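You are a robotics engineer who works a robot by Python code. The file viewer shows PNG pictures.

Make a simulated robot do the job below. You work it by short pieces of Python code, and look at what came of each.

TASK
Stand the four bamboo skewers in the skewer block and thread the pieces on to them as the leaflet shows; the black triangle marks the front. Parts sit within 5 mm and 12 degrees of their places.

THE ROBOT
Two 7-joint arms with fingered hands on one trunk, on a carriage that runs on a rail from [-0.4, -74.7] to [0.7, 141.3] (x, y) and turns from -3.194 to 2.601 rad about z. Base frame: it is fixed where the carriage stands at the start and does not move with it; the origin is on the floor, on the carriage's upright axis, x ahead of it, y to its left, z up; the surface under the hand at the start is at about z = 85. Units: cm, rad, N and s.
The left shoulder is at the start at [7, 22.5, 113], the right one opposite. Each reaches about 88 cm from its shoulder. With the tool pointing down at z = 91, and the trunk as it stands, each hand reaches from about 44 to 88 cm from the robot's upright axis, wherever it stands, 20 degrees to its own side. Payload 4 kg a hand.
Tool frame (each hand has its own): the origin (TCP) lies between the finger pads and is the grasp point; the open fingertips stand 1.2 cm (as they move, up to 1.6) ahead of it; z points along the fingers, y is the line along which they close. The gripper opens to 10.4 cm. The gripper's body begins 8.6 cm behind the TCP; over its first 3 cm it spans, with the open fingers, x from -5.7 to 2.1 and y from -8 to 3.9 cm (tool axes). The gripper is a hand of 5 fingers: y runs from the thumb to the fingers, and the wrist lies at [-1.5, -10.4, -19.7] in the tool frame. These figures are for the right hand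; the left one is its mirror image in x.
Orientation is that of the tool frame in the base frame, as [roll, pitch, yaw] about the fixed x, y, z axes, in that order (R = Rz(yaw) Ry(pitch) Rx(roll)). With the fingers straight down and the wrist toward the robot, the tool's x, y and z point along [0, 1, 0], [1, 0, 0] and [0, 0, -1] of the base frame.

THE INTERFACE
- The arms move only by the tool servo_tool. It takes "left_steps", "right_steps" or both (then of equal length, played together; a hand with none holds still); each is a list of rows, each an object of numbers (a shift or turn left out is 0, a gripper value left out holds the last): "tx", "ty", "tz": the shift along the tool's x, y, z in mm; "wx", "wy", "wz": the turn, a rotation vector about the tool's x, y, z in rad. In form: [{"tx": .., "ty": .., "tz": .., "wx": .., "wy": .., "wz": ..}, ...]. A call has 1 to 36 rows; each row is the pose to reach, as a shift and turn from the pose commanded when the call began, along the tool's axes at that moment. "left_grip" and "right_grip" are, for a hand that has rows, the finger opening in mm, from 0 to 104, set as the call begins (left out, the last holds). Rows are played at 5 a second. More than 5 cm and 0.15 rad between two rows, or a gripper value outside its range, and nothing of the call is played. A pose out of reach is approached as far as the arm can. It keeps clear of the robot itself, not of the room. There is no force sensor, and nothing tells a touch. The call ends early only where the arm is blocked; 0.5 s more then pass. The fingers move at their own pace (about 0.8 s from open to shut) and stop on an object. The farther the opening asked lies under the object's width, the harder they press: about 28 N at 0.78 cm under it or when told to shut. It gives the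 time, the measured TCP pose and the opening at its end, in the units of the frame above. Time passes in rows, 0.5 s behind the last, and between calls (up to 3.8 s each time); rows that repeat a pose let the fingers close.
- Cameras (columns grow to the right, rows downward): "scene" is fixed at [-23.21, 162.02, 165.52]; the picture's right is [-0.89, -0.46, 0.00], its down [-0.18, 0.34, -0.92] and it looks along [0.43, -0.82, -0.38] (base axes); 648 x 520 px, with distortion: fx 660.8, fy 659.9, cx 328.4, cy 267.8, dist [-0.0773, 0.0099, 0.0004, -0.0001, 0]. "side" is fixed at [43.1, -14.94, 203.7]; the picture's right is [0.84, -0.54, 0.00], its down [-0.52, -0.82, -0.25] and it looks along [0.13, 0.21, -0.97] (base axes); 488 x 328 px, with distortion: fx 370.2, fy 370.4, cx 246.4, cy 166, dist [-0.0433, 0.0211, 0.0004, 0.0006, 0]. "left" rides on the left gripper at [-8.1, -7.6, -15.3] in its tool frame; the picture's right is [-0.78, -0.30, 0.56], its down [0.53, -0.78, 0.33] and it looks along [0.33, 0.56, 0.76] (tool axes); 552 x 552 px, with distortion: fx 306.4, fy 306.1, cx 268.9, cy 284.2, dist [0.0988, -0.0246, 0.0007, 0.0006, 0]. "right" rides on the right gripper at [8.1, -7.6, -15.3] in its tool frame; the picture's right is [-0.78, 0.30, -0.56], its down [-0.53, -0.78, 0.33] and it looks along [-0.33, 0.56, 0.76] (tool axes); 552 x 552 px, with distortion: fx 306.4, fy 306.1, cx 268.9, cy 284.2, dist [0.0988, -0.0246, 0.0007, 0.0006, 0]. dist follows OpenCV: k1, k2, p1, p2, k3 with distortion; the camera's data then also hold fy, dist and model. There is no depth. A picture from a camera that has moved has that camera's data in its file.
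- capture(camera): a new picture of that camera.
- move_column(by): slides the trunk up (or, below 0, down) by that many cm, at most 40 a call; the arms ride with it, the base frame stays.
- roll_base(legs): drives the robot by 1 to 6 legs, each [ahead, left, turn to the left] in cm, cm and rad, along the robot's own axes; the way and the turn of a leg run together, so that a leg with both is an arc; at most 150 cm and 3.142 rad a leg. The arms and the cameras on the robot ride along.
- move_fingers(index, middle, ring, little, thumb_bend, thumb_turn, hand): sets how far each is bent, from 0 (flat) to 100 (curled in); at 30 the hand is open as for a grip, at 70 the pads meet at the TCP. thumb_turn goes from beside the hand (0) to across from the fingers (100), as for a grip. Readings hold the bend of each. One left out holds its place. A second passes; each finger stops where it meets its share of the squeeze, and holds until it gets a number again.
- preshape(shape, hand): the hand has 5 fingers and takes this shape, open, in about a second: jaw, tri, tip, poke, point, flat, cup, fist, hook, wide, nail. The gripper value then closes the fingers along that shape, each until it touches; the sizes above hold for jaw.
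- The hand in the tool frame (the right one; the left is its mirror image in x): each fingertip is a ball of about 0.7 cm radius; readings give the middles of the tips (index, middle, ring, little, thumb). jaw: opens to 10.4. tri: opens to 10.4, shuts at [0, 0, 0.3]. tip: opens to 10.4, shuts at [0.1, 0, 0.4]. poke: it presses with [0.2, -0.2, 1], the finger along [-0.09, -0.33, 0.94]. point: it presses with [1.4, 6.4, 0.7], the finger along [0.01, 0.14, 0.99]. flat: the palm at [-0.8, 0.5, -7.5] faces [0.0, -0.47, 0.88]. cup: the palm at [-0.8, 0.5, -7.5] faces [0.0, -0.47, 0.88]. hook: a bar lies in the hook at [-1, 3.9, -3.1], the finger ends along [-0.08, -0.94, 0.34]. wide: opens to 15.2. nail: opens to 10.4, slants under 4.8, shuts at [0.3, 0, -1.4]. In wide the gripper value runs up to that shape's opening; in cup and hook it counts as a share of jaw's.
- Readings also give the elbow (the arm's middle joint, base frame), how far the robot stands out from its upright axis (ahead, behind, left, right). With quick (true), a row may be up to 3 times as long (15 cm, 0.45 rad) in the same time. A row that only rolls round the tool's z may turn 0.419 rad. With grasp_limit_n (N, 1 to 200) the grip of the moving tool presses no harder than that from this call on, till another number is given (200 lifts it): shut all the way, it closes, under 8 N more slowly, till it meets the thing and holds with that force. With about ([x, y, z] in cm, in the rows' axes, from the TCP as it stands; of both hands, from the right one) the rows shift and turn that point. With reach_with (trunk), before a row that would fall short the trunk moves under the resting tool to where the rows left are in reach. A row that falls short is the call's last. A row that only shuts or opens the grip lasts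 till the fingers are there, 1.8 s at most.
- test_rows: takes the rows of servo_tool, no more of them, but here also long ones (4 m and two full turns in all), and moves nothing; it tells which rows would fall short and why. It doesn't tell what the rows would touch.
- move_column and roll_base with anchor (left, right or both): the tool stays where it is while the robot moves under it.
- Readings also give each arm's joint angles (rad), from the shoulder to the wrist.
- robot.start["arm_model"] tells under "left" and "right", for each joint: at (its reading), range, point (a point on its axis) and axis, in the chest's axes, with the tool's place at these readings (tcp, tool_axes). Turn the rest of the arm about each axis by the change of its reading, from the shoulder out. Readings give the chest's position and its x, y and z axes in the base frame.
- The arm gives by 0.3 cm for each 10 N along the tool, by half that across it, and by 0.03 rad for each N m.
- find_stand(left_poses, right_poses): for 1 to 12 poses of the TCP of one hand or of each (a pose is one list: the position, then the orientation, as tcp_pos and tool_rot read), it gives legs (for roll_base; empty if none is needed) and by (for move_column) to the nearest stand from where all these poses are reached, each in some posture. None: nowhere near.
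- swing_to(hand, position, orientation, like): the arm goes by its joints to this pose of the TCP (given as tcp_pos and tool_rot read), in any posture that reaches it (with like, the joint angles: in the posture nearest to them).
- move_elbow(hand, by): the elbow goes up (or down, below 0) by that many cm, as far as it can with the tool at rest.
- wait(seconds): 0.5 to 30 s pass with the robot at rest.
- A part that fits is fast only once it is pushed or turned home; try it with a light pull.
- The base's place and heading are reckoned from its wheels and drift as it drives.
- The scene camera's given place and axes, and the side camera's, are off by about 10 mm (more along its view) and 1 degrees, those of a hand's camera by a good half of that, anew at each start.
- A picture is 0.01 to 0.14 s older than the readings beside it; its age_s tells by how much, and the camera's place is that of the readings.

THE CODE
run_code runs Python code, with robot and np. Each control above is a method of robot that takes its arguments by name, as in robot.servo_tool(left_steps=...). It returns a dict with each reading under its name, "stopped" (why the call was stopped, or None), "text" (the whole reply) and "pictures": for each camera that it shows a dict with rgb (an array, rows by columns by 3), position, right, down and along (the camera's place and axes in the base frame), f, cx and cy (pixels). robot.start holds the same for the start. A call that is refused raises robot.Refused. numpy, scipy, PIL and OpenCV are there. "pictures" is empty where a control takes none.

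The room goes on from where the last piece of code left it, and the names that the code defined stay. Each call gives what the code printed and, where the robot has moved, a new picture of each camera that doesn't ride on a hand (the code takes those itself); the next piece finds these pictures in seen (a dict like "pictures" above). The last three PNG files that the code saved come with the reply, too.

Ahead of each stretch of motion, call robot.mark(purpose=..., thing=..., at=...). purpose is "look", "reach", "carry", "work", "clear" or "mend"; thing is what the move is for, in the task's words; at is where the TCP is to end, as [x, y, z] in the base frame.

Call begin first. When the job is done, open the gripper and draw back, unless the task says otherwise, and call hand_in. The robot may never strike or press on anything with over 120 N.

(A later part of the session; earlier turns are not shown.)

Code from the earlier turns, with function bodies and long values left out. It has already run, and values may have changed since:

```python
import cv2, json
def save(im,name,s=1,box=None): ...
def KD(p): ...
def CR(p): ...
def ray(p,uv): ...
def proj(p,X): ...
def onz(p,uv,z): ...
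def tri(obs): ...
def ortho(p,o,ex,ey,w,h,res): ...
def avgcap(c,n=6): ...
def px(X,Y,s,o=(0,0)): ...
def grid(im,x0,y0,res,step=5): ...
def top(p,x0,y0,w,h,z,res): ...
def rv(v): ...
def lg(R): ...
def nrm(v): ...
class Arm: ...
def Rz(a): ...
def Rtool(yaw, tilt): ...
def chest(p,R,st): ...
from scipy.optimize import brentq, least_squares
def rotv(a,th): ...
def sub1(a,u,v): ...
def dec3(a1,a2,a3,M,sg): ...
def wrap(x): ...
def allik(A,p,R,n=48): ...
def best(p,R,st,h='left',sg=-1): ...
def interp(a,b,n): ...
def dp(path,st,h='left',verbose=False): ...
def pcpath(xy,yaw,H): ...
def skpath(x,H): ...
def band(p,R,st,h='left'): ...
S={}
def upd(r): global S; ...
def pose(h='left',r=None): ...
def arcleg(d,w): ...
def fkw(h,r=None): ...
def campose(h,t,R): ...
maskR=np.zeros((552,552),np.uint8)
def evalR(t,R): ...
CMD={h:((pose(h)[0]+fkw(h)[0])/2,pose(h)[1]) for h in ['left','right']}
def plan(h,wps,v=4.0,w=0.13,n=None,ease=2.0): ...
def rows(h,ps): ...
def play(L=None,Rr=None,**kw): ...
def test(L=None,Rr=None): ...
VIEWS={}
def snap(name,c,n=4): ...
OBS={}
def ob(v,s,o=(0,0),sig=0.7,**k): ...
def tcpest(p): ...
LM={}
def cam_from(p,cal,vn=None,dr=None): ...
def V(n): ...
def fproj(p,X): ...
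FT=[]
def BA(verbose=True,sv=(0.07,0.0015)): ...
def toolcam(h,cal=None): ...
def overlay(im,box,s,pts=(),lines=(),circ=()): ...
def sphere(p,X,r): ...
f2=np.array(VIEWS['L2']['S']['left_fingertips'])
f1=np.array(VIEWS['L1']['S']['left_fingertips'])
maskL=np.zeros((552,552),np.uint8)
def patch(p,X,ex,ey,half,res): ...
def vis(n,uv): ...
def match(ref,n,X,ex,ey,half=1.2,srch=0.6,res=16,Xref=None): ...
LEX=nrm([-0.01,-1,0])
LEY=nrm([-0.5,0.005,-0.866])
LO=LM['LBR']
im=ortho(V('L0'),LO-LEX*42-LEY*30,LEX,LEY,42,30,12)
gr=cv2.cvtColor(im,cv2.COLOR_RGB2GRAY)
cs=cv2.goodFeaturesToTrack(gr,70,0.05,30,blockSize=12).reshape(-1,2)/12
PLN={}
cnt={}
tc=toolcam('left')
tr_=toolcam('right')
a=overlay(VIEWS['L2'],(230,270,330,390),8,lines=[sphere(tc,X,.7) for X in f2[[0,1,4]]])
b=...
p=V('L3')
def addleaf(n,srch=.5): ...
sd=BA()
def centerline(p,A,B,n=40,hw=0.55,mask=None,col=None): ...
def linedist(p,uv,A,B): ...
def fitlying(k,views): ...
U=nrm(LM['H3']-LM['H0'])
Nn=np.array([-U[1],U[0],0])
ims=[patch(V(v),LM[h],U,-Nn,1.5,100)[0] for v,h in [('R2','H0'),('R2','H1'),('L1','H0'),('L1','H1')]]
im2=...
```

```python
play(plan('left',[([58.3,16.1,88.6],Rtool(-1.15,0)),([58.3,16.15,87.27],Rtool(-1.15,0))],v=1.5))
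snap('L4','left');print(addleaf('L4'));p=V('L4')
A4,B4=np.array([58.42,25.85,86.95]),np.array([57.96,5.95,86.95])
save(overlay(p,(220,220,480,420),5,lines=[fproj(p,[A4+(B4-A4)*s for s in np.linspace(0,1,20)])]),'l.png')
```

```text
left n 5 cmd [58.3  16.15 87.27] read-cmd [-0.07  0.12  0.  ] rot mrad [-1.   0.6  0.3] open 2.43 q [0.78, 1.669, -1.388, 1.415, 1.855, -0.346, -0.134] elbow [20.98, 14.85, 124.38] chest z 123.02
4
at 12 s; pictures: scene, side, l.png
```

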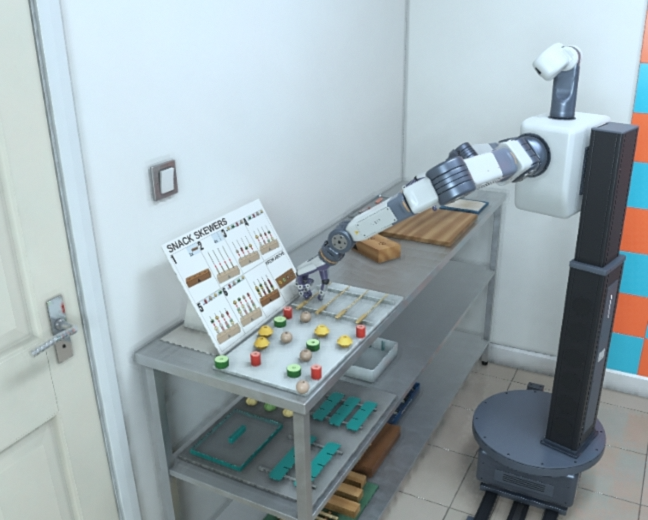

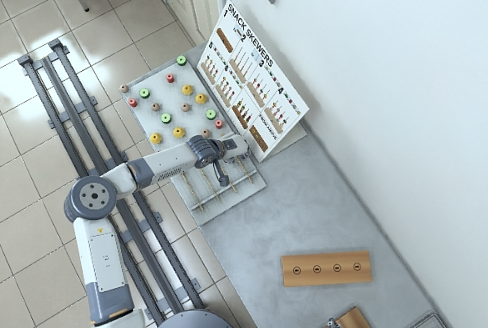

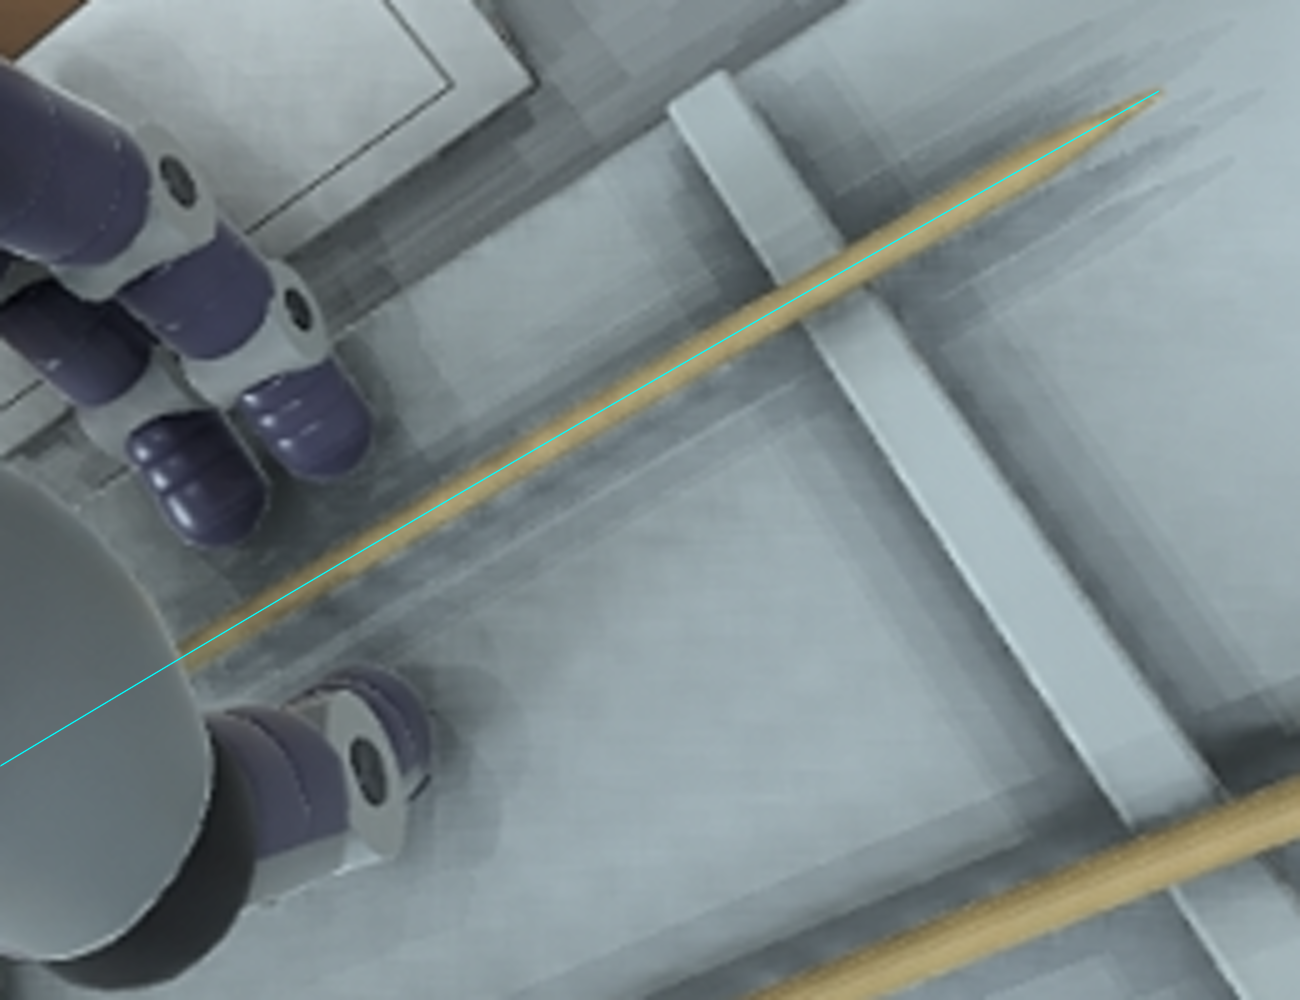

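```python
def hold(h='left',n=1): return [CMD[h]]*n
play(hold(),left_grip=0);print(S['left_fingertips'])
snap('L5','left')
robot.mark(purpose='carry',thing='bamboo skewer',at=[70.2,-32.2,96.3])
t,R=CMD['left']
play(plan('left',[(t+[0,0,1.5],R),(t+[0,-1,5],R)],v=2));print(S['left_fingertips'])
snap('L6','left')
save(np.hstack([overlay(VIEWS[n],(120,220,480,460),3) for n in('L5',)]),'a.png');save(overlay(VIEWS['L6'],(120,220,480,460),3),'b.png')
save(avgcap('scene'),'c.png',8,(270,230,370,320))
```

```text
left n 1 cmd [58.3  16.15 87.27] read-cmd [-0.07  0.11  0.02] rot mrad [-3.   0.7  0.3] open 0.01 q [0.782, 1.669, -1.388, 1.415, 1.855, -0.346, -0.133] elbow [20.98, 14.85, 124.38] chest z 123.02
[[-0.93, 0.24, 0.45], [0.94, 0.3, 0.29], [2.43, -0.76, -5.62], [3.6, -0.77, -6.2], [0.07, -0.57, 0.34]]
left n 5 cmd [58.3  15.15 92.27] read-cmd [-0.08  0.16  0.15] rot mrad [-1.   0.6  0.3] open 0.01 q [0.799, 1.745, -1.292, 1.508, 1.752, -0.456, -0.019] elbow [18.97, 15.16, 126.2] chest z 123.02
[[-0.82, 0.07, 0.25], [0.89, -0.01, 0.32], [2.51, -0.52, -6.5], [3.65, -0.63, -6.97], [-0.01, -0.05, 0.12]]
at 14 s; pictures: scene, side, a.png, b.png, c.png
```

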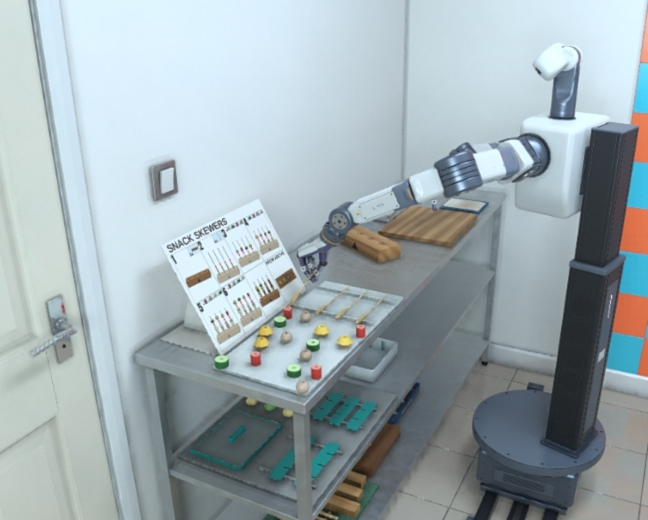

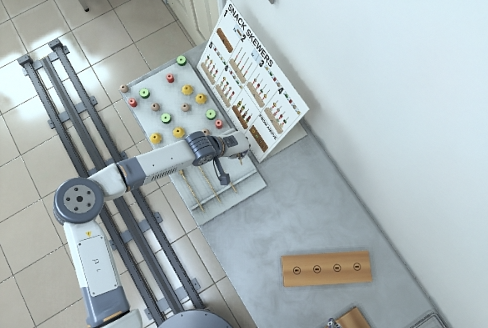

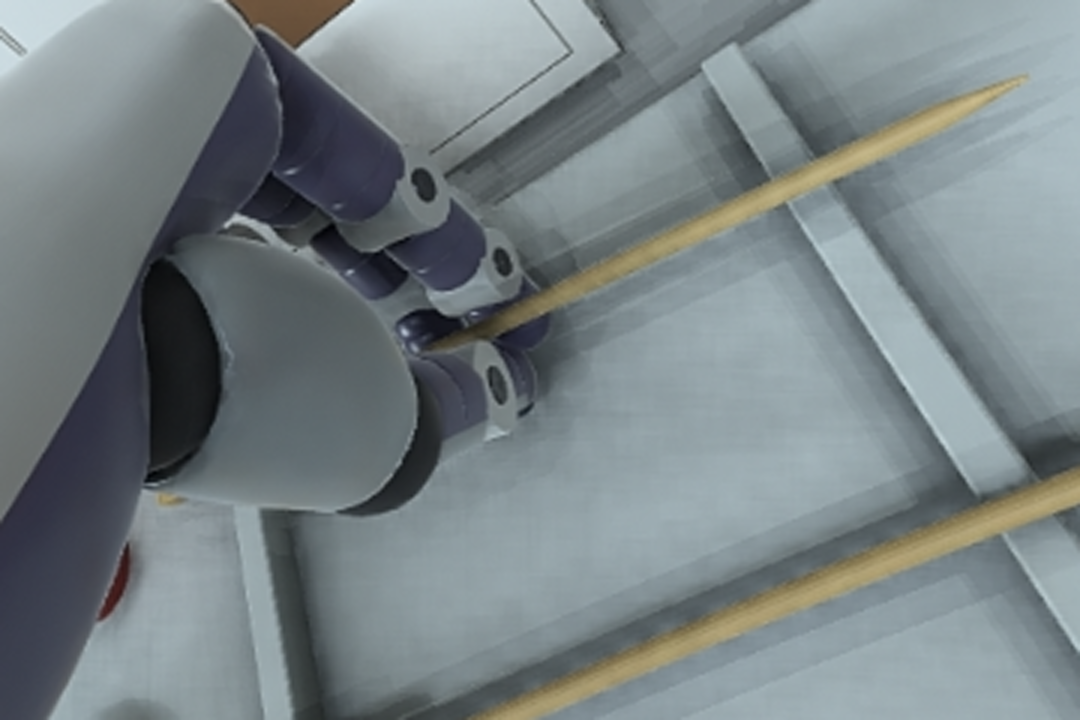

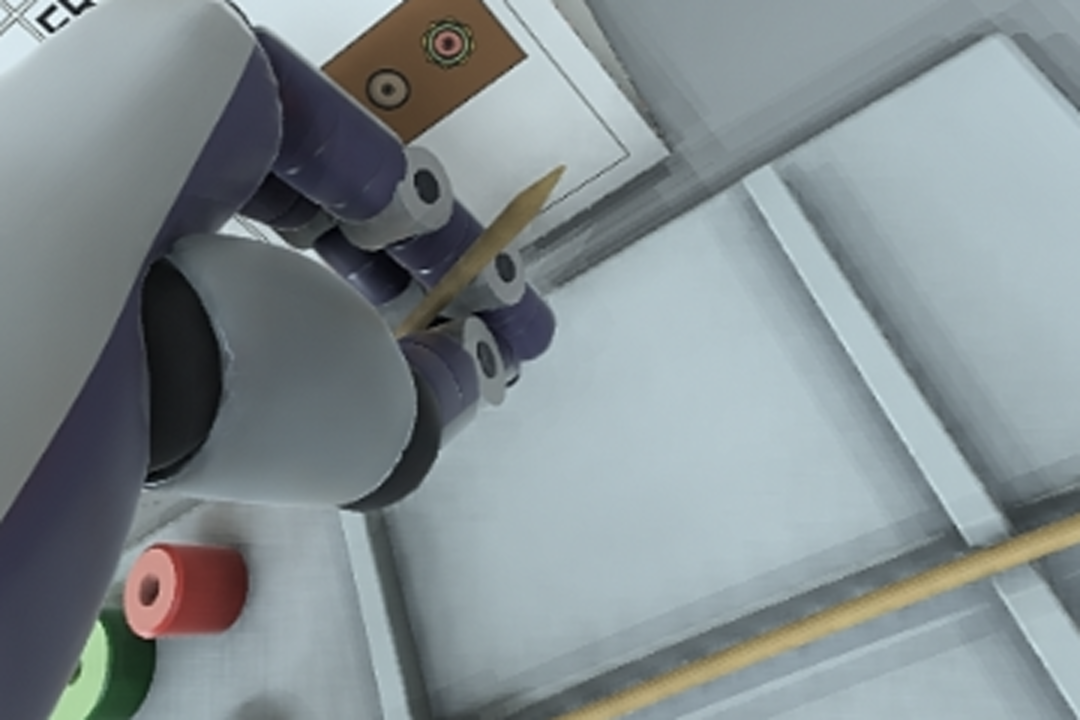

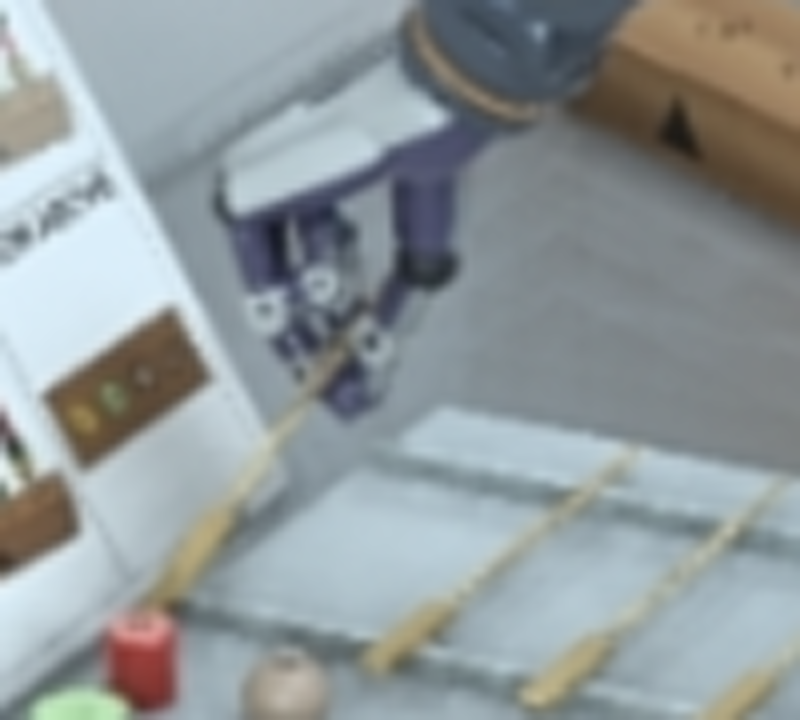

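```python
sc=snap('sc6','scene',6);si=snap('si6','side',6);p=V('L6')
tip=px(566,165,3,(120,220));print(tip)
E=px(160,605,8,(270,230))
print(onz(V('sc6'),E,86.8),onz(V('sc6'),E,85.6))
# stick plane in left cam, in scene cam
lp=[tip,px(400,335,3,(120,220))];sp=[E,px(345,345,8,(270,230))]
n1=nrm(np.cross(*ray(p,lp)));n2=nrm(np.cross(*ray(V('sc6'),sp)));d=nrm(np.cross(n1,n2));print('dir',d,n1@n2)
def raypl(p,uv,n,o): r=ray(p,uv)[0];return p['position']+r*((o-p['position'])@n)/(r@n)
Tt=raypl(p,tip,n2,V('sc6')['position']);Ee=raypl(V('sc6'),E,n1,p['position']);print(Tt,Ee,np.linalg.norm(Tt-Ee))
save(si,'a.png',10,(190,110,280,200));save(VIEWS['L6'],'b.png',2)
save(np.hstack([overlay(VIEWS[n],(230,290,330,390),6) for n in ('L4','L5')]),'c.png')
```

```text
(308.33333333333337, 274.6666666666667)
[[61.18 25.1  86.8 ]] [[62.46 22.99 85.6 ]]
dir [-0.13 -0.86  0.48] -0.9995324682161857
[ 54.56   9.58 101.74] [57.81 30.64 89.95] 24.34599556966603
at 14 s; pictures: a.png, b.png, c.png
```

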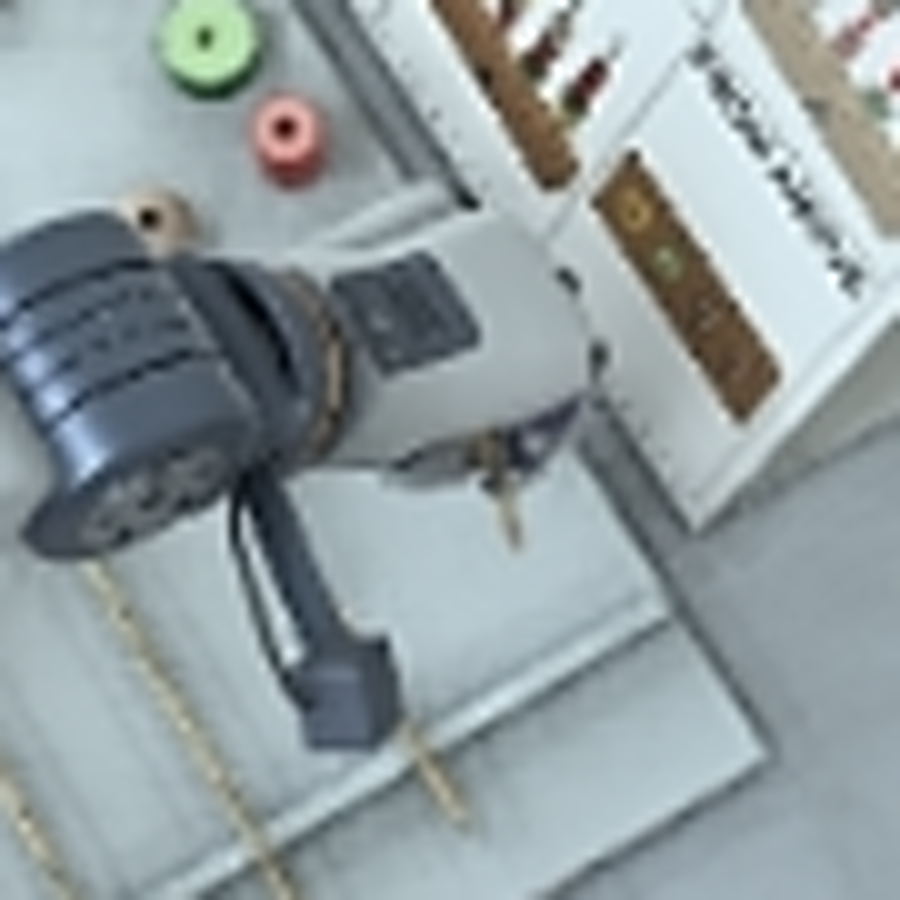

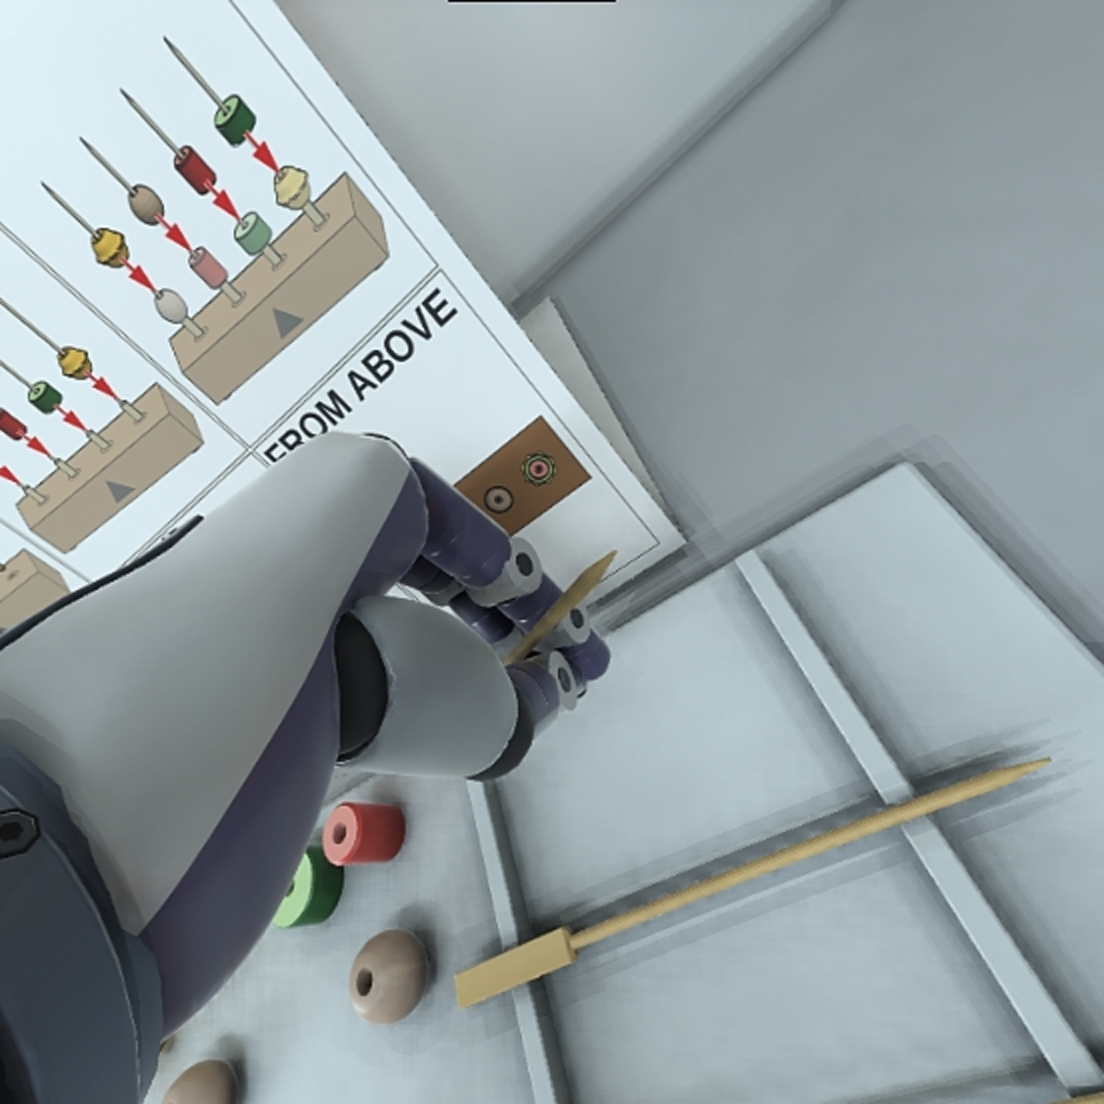

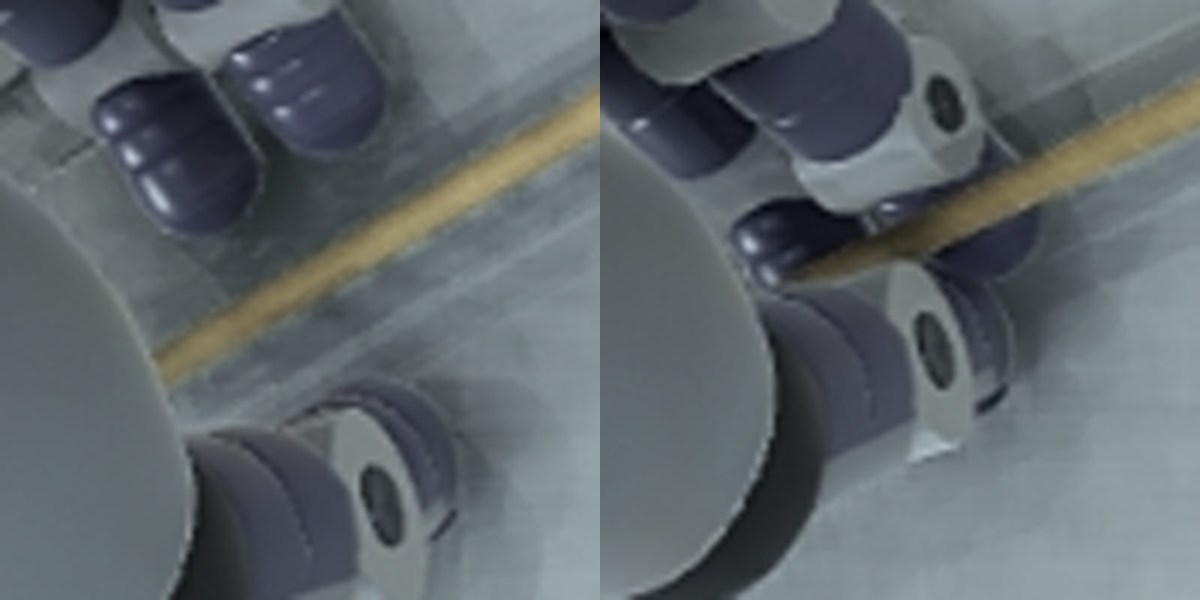

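```python
Tt,e=tri([(V('L6'),tip),(V('si6'),px(518,550,10,(190,110)))]);print(Tt,e,fproj(V('sc6'),Tt))
for z in [85.7,86.2,86.7,87.2,88,89]:
    Ee=onz(V('sc6'),E,z)[0];print(Ee,np.linalg.norm(Ee-Tt),fproj(V('L6'),Ee))
t,R=V('L6')['T'];print(t,R.T@(Tt-t))
p=V('sc6');save(overlay(p,(275,255,335,320),14,pts=fproj(p,[LM['R1'],LM['E4'],LM['E3'],Tt])),'a.png')
save(overlay(VIEWS['scene'],(275,255,335,320),14),'b.png')
```

```text
[56.81 10.56 98.31] [array([-2.1,  1.1]), array([0.2, 0.3])] [[327.62 250.95]]
[62.35 23.17 85.7 ] 18.66885599529746 [[236.61 352.46]]
[61.82 24.04 86.2 ] 18.80032359451144 [[227.42 361.49]]
[61.28 24.92 86.7 ] 18.999840956763173 [[217.92 370.85]]
[60.75 25.8  87.2 ] 19.265293964666327 [[208.09 380.54]]
[59.9  27.21 88.  ] 19.820307272239173 [[191.61 396.81]]
[58.83 28.97 89.  ] 20.72143257913728 [[169.55 418.64]]
[58.16 15.3  92.39] [-4.76 -1.26 -5.91]
at 14 s; pictures: a.png, b.png
```

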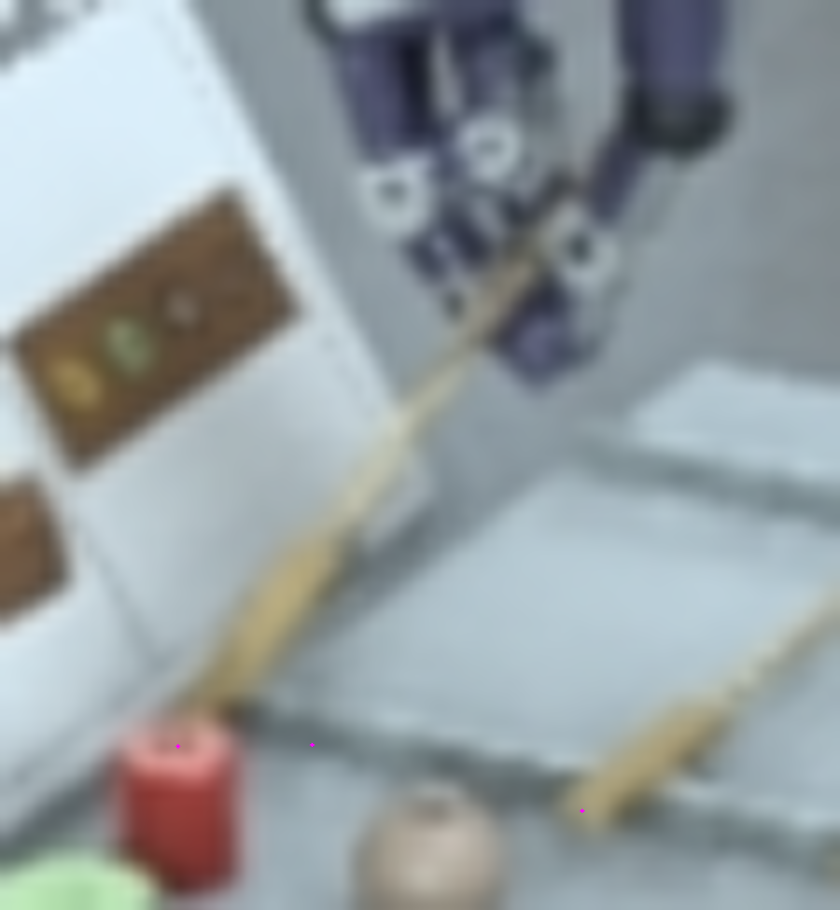

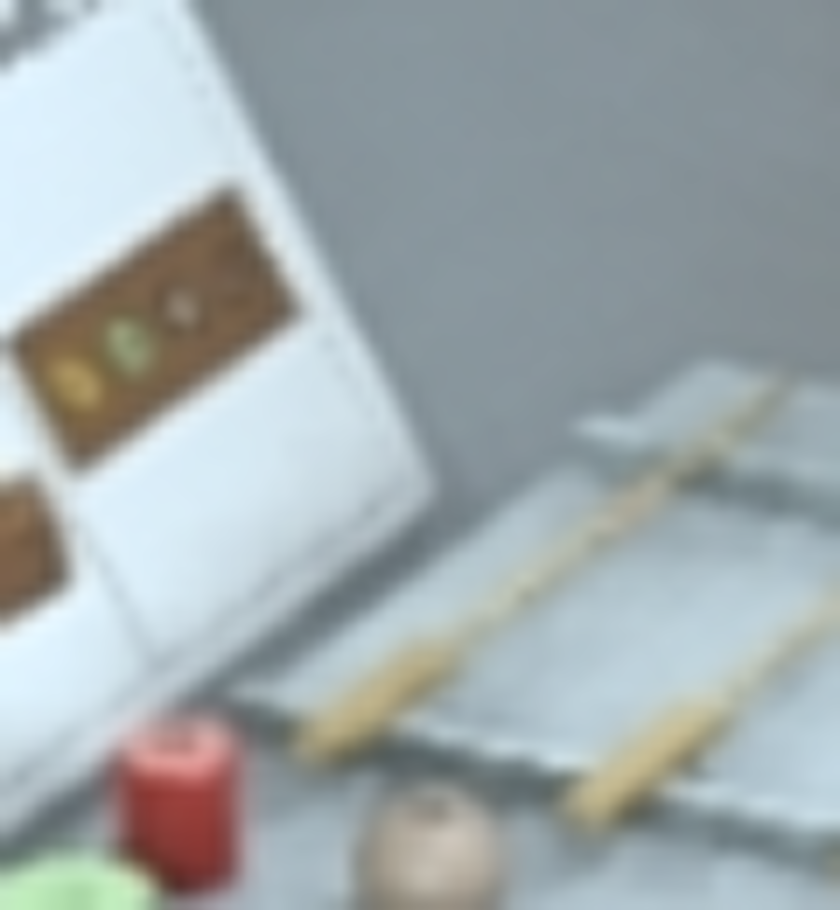

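```python
robot.mark(purpose='mend',thing='bamboo skewer',at=[58.9,13.3,86.9])
R=CMD['left'][1]
play(plan('left',[([58.5,13.9,90],R),([58.9,13.3,86.9],R)],v=1.0))
snap('L7','left');save(VIEWS['L7'],'a.png',2)
save(avgcap('scene'),'c.png',8,(270,230,370,320))
```

```text
left n 8 cmd [58.9 13.3 86.9] read-cmd [-0.03  0.11  0.17] rot mrad [-3.  -1.5  0.3] open 0.01 q [0.737, 1.653, -1.325, 1.48, 1.627, -0.349, 0.11] elbow [21.23, 15.24, 124.01] chest z 123.03
at 16 s; pictures: scene, side, a.png, c.png
```

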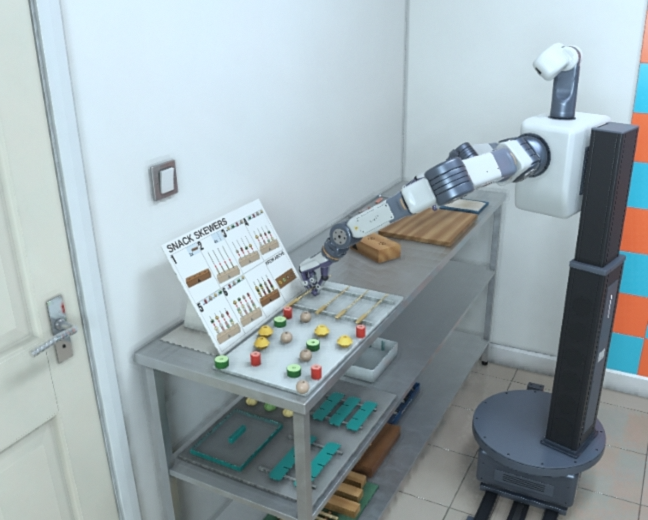

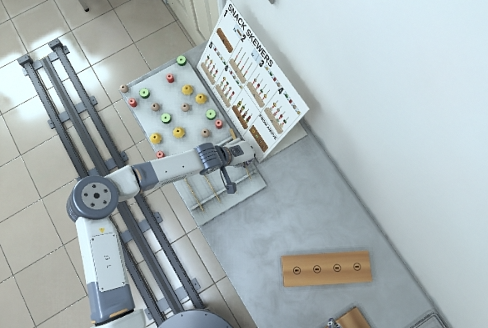

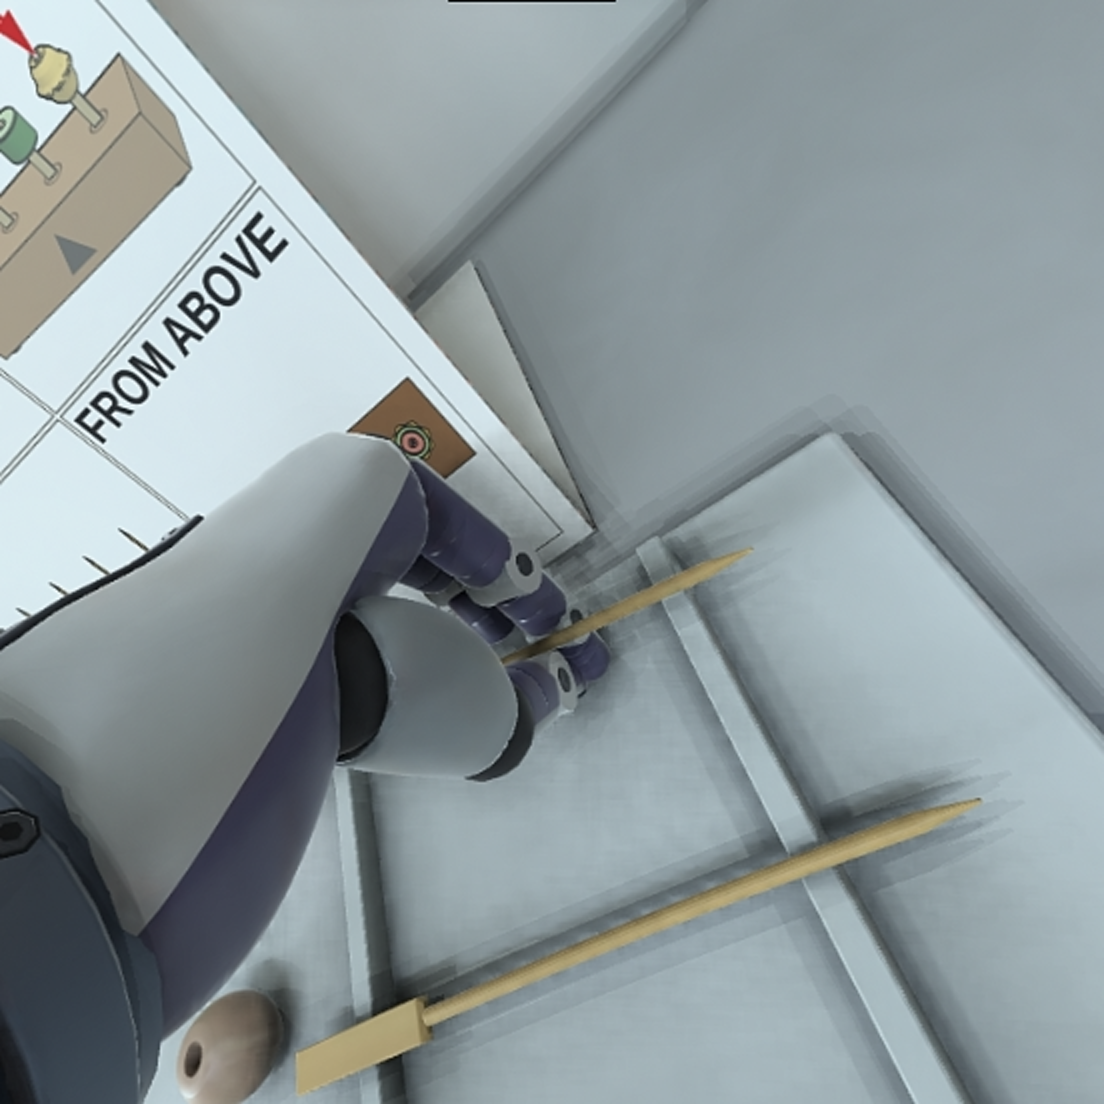

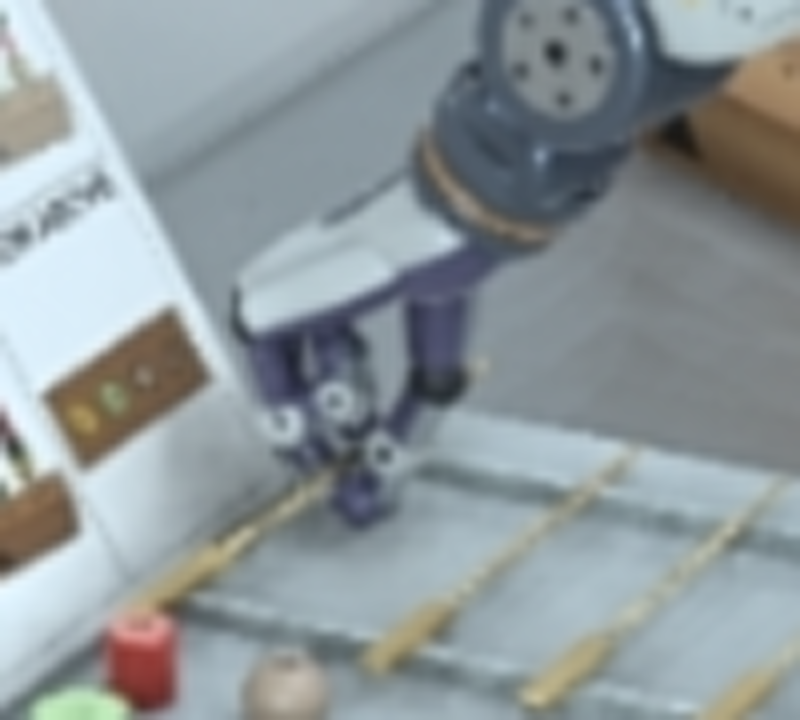

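```python
snap('sc7','scene',6);snap('si7','side',6)
print(addleaf('L7'))
tip=px(753,550,2)
Tt,e=tri([(V('L7'),tip),(V('sc7'),px(487,362,8,(270,230)))]);print(Tt,e)
t,R=V('L7')['T'];print(t,R.T@(Tt-t))
print(onz(V('L7'),[px(636,548,2),px(659,537,2),px(828,436,2)],86.7))
save(top(V('si7'),68,34,34,24,86.9,40),'a.png')
```

```text
3
[57.85  6.86 89.3 ] [array([-1.3, -1.1]), array([0.2, 0.1])]
[58.77 13.51 87.1 ] [-6.67 -0.8  -2.19]
[[61.2   9.77 86.7 ]
 [61.07  8.99 86.7 ]
 [60.8   3.81 86.7 ]]
at 16 s; pictures: a.png
```

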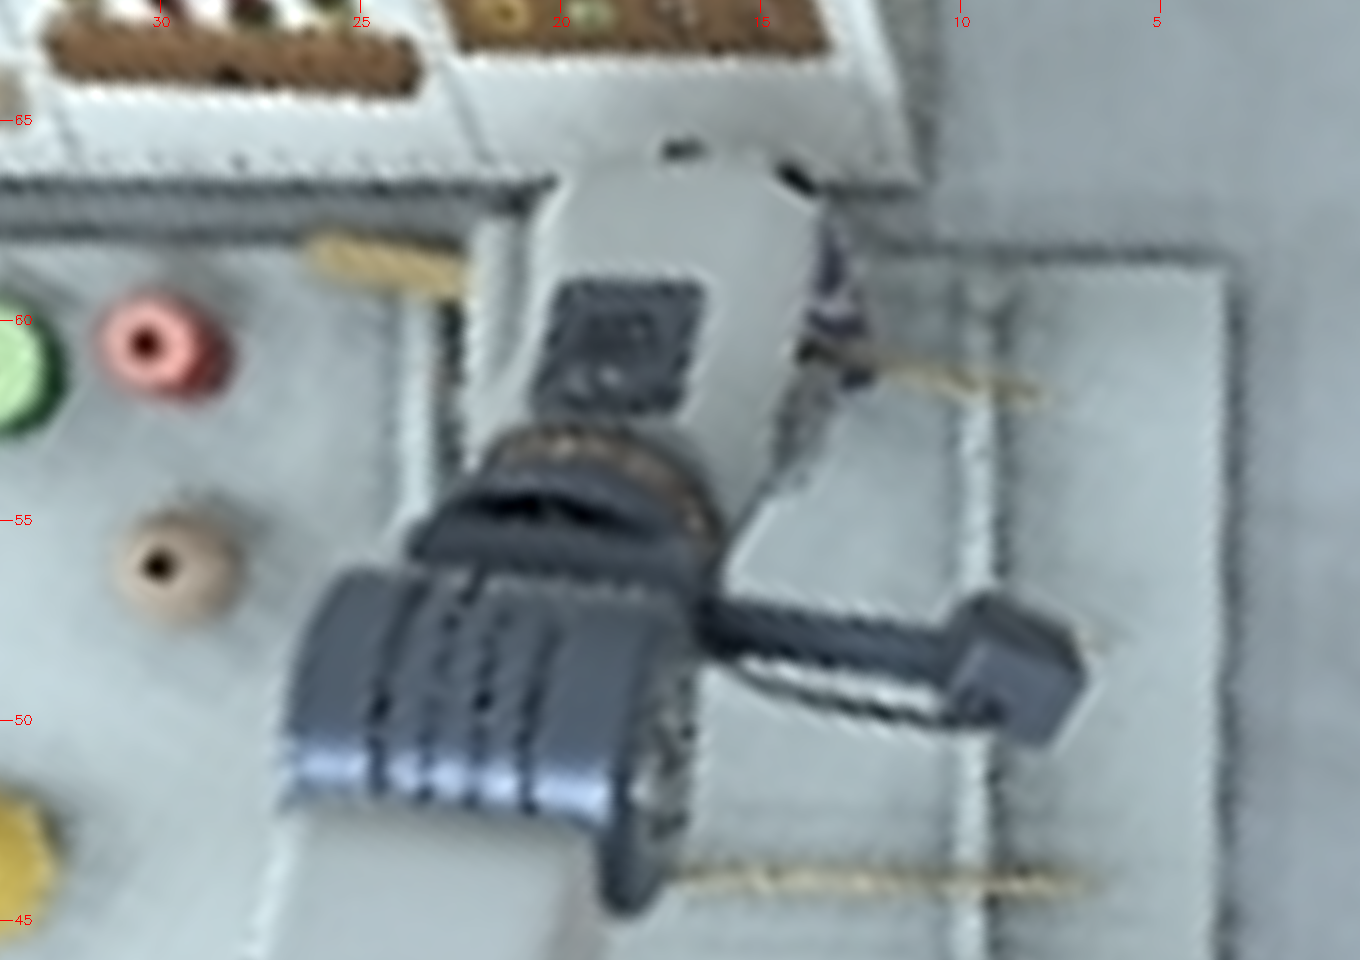

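```python
play(hold(),left_grip=15);print(S['left_fingertips'])
snap('L8','left');snap('sc8','scene',6);snap('si8','side',6)
save(VIEWS['L8'],'a.png',2);save(top(V('si8'),68,34,34,24,86.9,30),'b.png');save(VIEWS['sc8'],'c.png',8,(270,230,370,320))
```

```text
left n 1 cmd [58.9 13.3 86.9] read-cmd [-0.07  0.11  0.41] rot mrad [-3.  -1.5  0.3] open 1.79 q [0.737, 1.653, -1.323, 1.48, 1.627, -0.351, 0.11] elbow [21.23, 15.24, 124.01] chest z 123.03
[[-0.9, 1.6, 0.29], [0.86, 1.65, 0.36], [2.53, -0.68, -5.56], [3.6, -0.79, -6.25], [-0.01, -1.4, 0.25]]
at 18 s; pictures: scene, side, a.png, b.png, c.png
```

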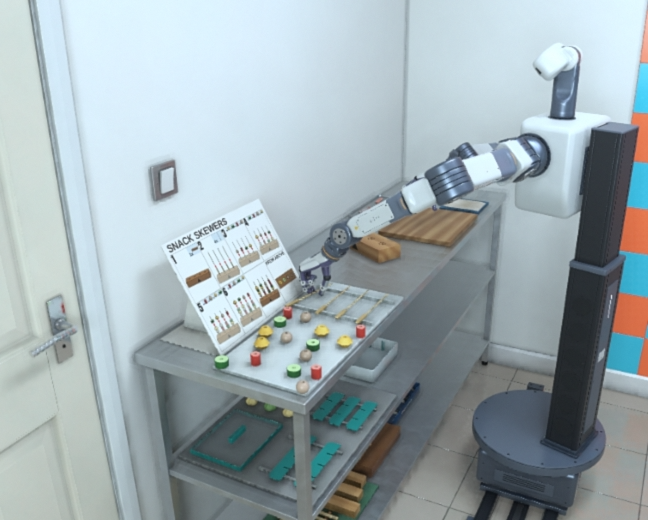

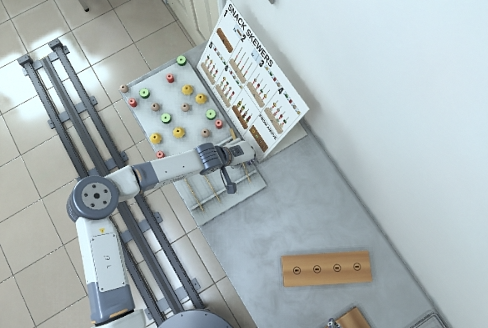

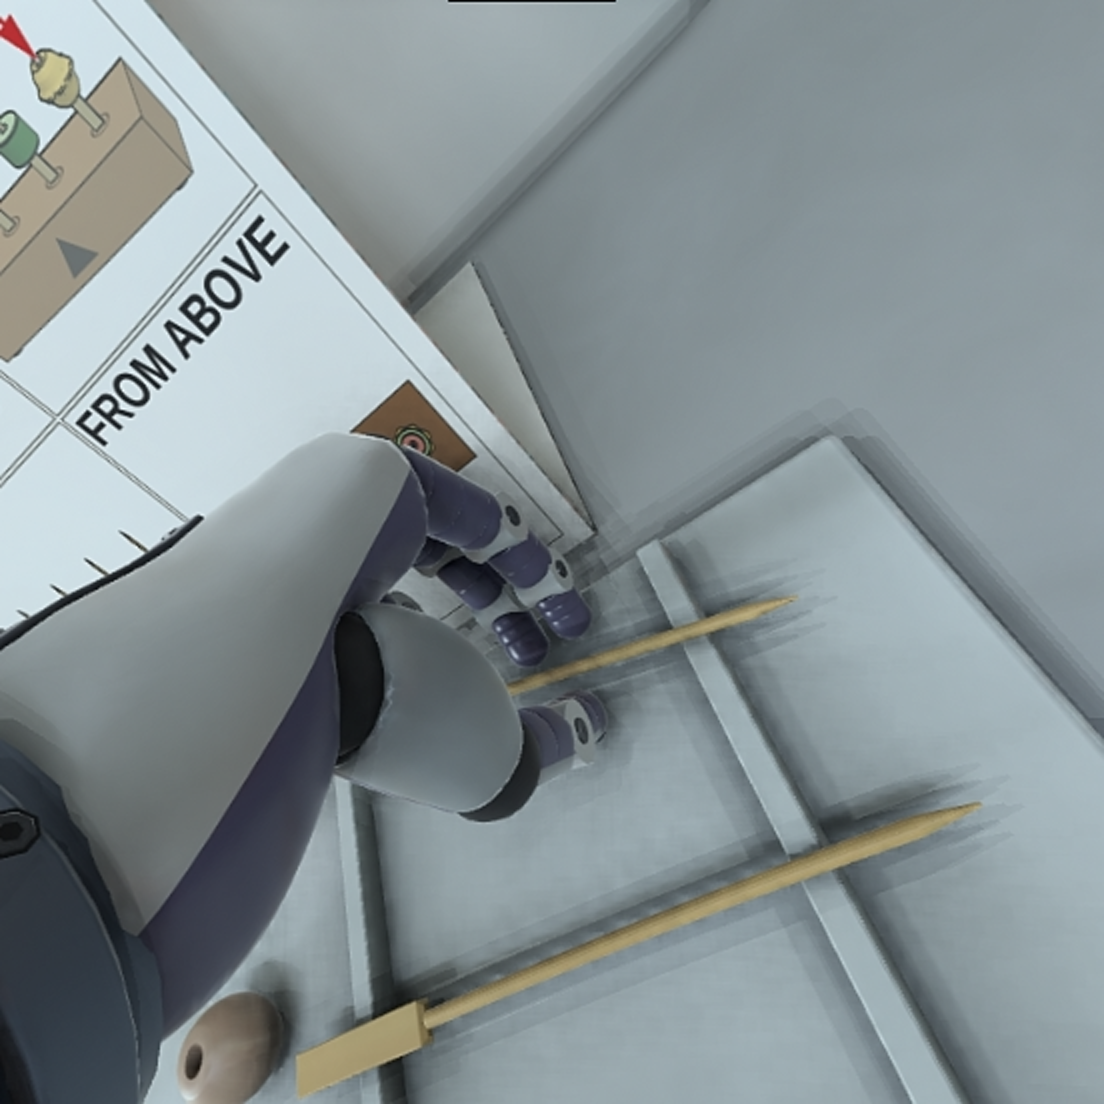

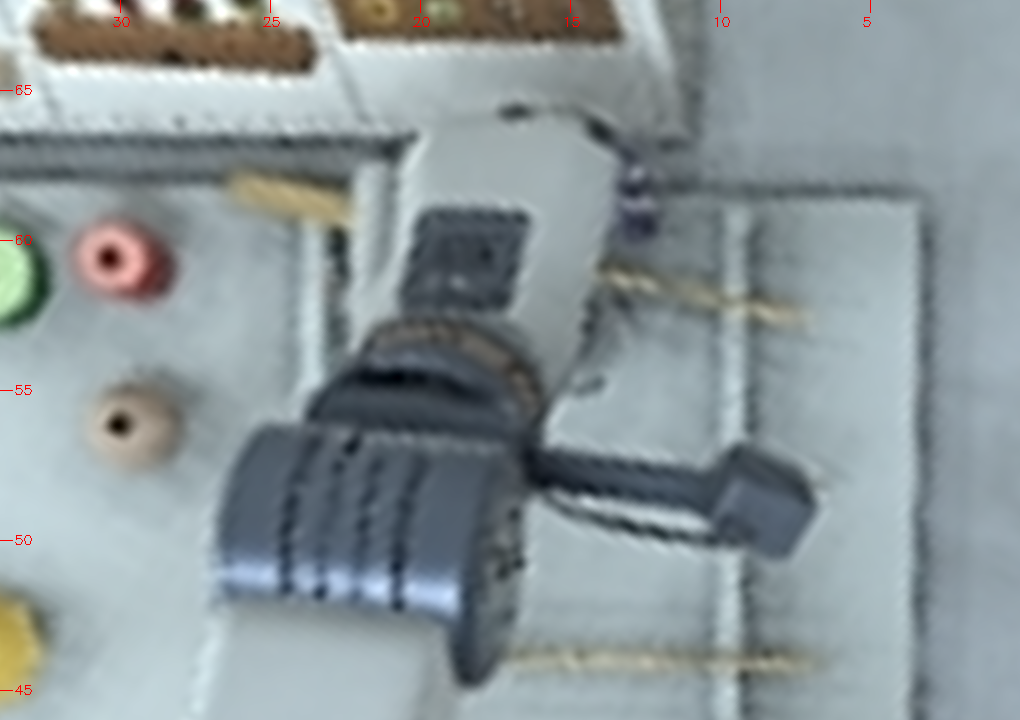

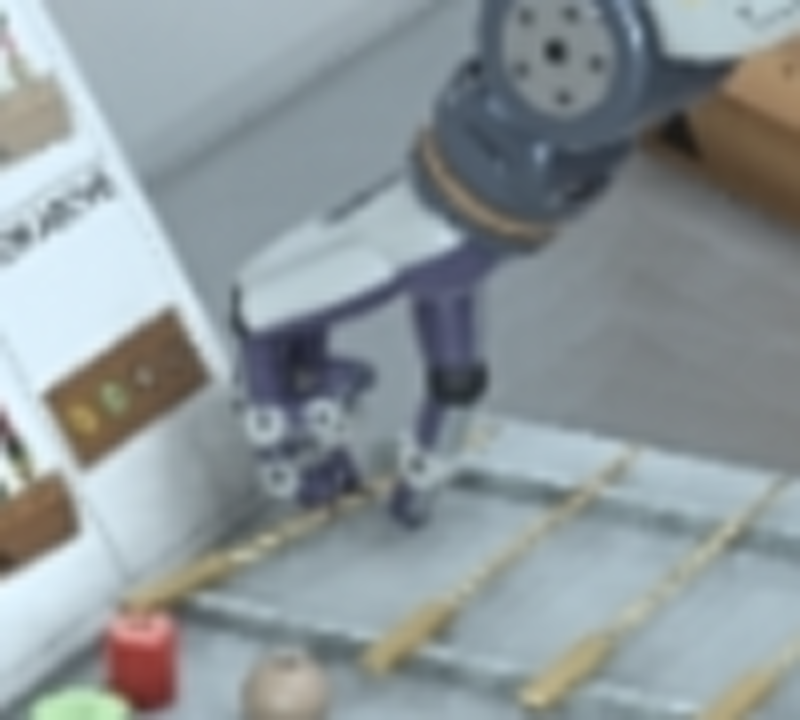

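```python
for n in ['L6','L8']: addleaf(n)
ob('L8',2,TC=(829,438),LBR=(596,530),T3=(983,805),E3=(298,1077),B1=(194,1062))
ob('L7',2,TC=(828,436),LBR=(595,528),T3=(983,801),E3=(298,1074),B1=(193,1058))
ob('L6',2,TC=(904,463),LBR=(686,540),T3=(1053,760),E3=(457,992),B1=(365,983),R1=(339,833))
ob('L4',5,(220,220),LBR=(537,84),T4=(1167,90))
sd=BA()
for n in ['L2','L3','L4','L6','L7','L8']:
    t,R=V(n)['T'];c=VIEWS[n]['cmd'];print(n,t,t-c[0],lg(R@c[1].T)*1000)
for n in ['E3','S3','T3','T4','E4','TC','LBR']:print(n,LM[n])
def tipsw(n): 
    t,R=V(n)['T'];return t+np.array(VIEWS[n]['S']['left_fingertips'])@R.T
ims=[]
for n,s in (('L8','sc8'),('L7','sc7'),('L6','sc6')):
    p=V(s);c=fproj(p,tipsw(n)[[0,1,4]]).mean(0)
    ims.append(np.vstack([overlay(p,(c[0]-16,c[1]-20,c[0]+16,c[1]+12),15,lines=l) for l in ([],[sphere(p,X,.7) for X in tipsw(n)[[0,1,4]]])]))
save(np.hstack(ims),'a.png')
tc=toolcam('left');save(np.hstack([overlay(VIEWS[n],(235,285,325,385),8,lines=[sphere(tc,X,.7) for X in np.array(VIEWS[n]['S']['left_fingertips'])[[0,1,4]]]) for n in ('L8','L7')]),'b.png')
```

```text
left [ 0.63  0.1  -0.27] [ 7.09  2.48 -9.75] sd [0.06 0.05 0.08] [2.51 1.65 2.99]
right [ 0.28 -1.04 -0.6 ] [ 0.92 -4.47 14.11] sd [0.17 0.23 0.19] [5.85 3.52 3.85]
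side [ 0.93 -0.84 -0.17] [19.6   8.4   2.23] sd [0.92 0.68 0.33] [5.66 8.04 3.11]
scene [-0.03  1.85  0.46] [11.55 -8.34 -6.5 ] sd [0.65 0.56 0.65] [3.1  4.77 3.16]
drift {0: array([0.18, 0.05, 1.42])}
L0 57 rms 0.2 [ 0.    0.01 -0.01  0.27  0.36  0.04] []
L1 41 rms 0.45 [-0.    0.03  0.    0.17  0.35  1.14] []
L2 19 rms 0.49 [-0.03 -0.04 -0.   -0.59  0.22  0.08] []
L3 14 rms 0.75 [ 0.   -0.06  0.04  0.95 -1.14 -1.46] []
L4 6 rms 0.35 [ 0.02  0.01 -0.   -0.11 -0.04  0.59] []
L6 15 rms 0.39 [ 0.04  0.05 -0.04 -0.19 -0.07  0.31] []
L7 8 rms 0.51 [-0.04 -0.04  0.05 -0.06  0.16  0.14] []
L8 8 rms 0.49 [ 0.03  0.03 -0.06 -0.38 -0.02 -0.01] []
R0 14 rms 0.48 [ 0.   -0.01  0.02 -0.12 -0.11  0.06] []
R2 7 rms 0.59 [-0.02  0.01 -0.    0.05  0.2  -0.21] []
scene 30 rms 0.45  []
side 31 rms 0.61  []
ft0 1 rms 0.92  []
ft1 1 rms 0.45  []
ft2 1 rms 2.13  []
ft3 1 rms 0.97  []
ft4 1 rms 0.43  []
ft5 1 rms 1.27  []
L2 [ 57.44  14.41 100.93] [-0.06  0.11 -0.07] [ 0.35  2.97 -3.32]
L3 [57.98 15.18 90.91] [-0.2  -0.07 -0.09] [ 2.54 -2.64 -4.32]
L4 [58.12 16.27 87.25] [-0.18  0.12 -0.02] [-0.68  0.52  1.73]
L6 [58.2  15.35 92.35] [-0.1   0.2   0.08] [-0.51 -0.11  1.81]
L7 [58.74 13.47 87.15] [-0.16  0.17  0.25] [-1.67 -1.45  1.66]
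L8 [58.8  13.43 87.2 ] [-0.1   0.13  0.3 ] [-1.93 -1.7   1.22]
E3 [52.35 26.08 87.08]
S3 [52.25 20.97 87.06]
T3 [51.87  6.05 87.21]
T4 [57.84  5.93 87.21]
E4 [58.42 25.78 87.05]
TC [61.54  3.52 85.5 ]
LBR [63.86 11.12 85.1 ]
at 18 s; pictures: a.png, b.png
```

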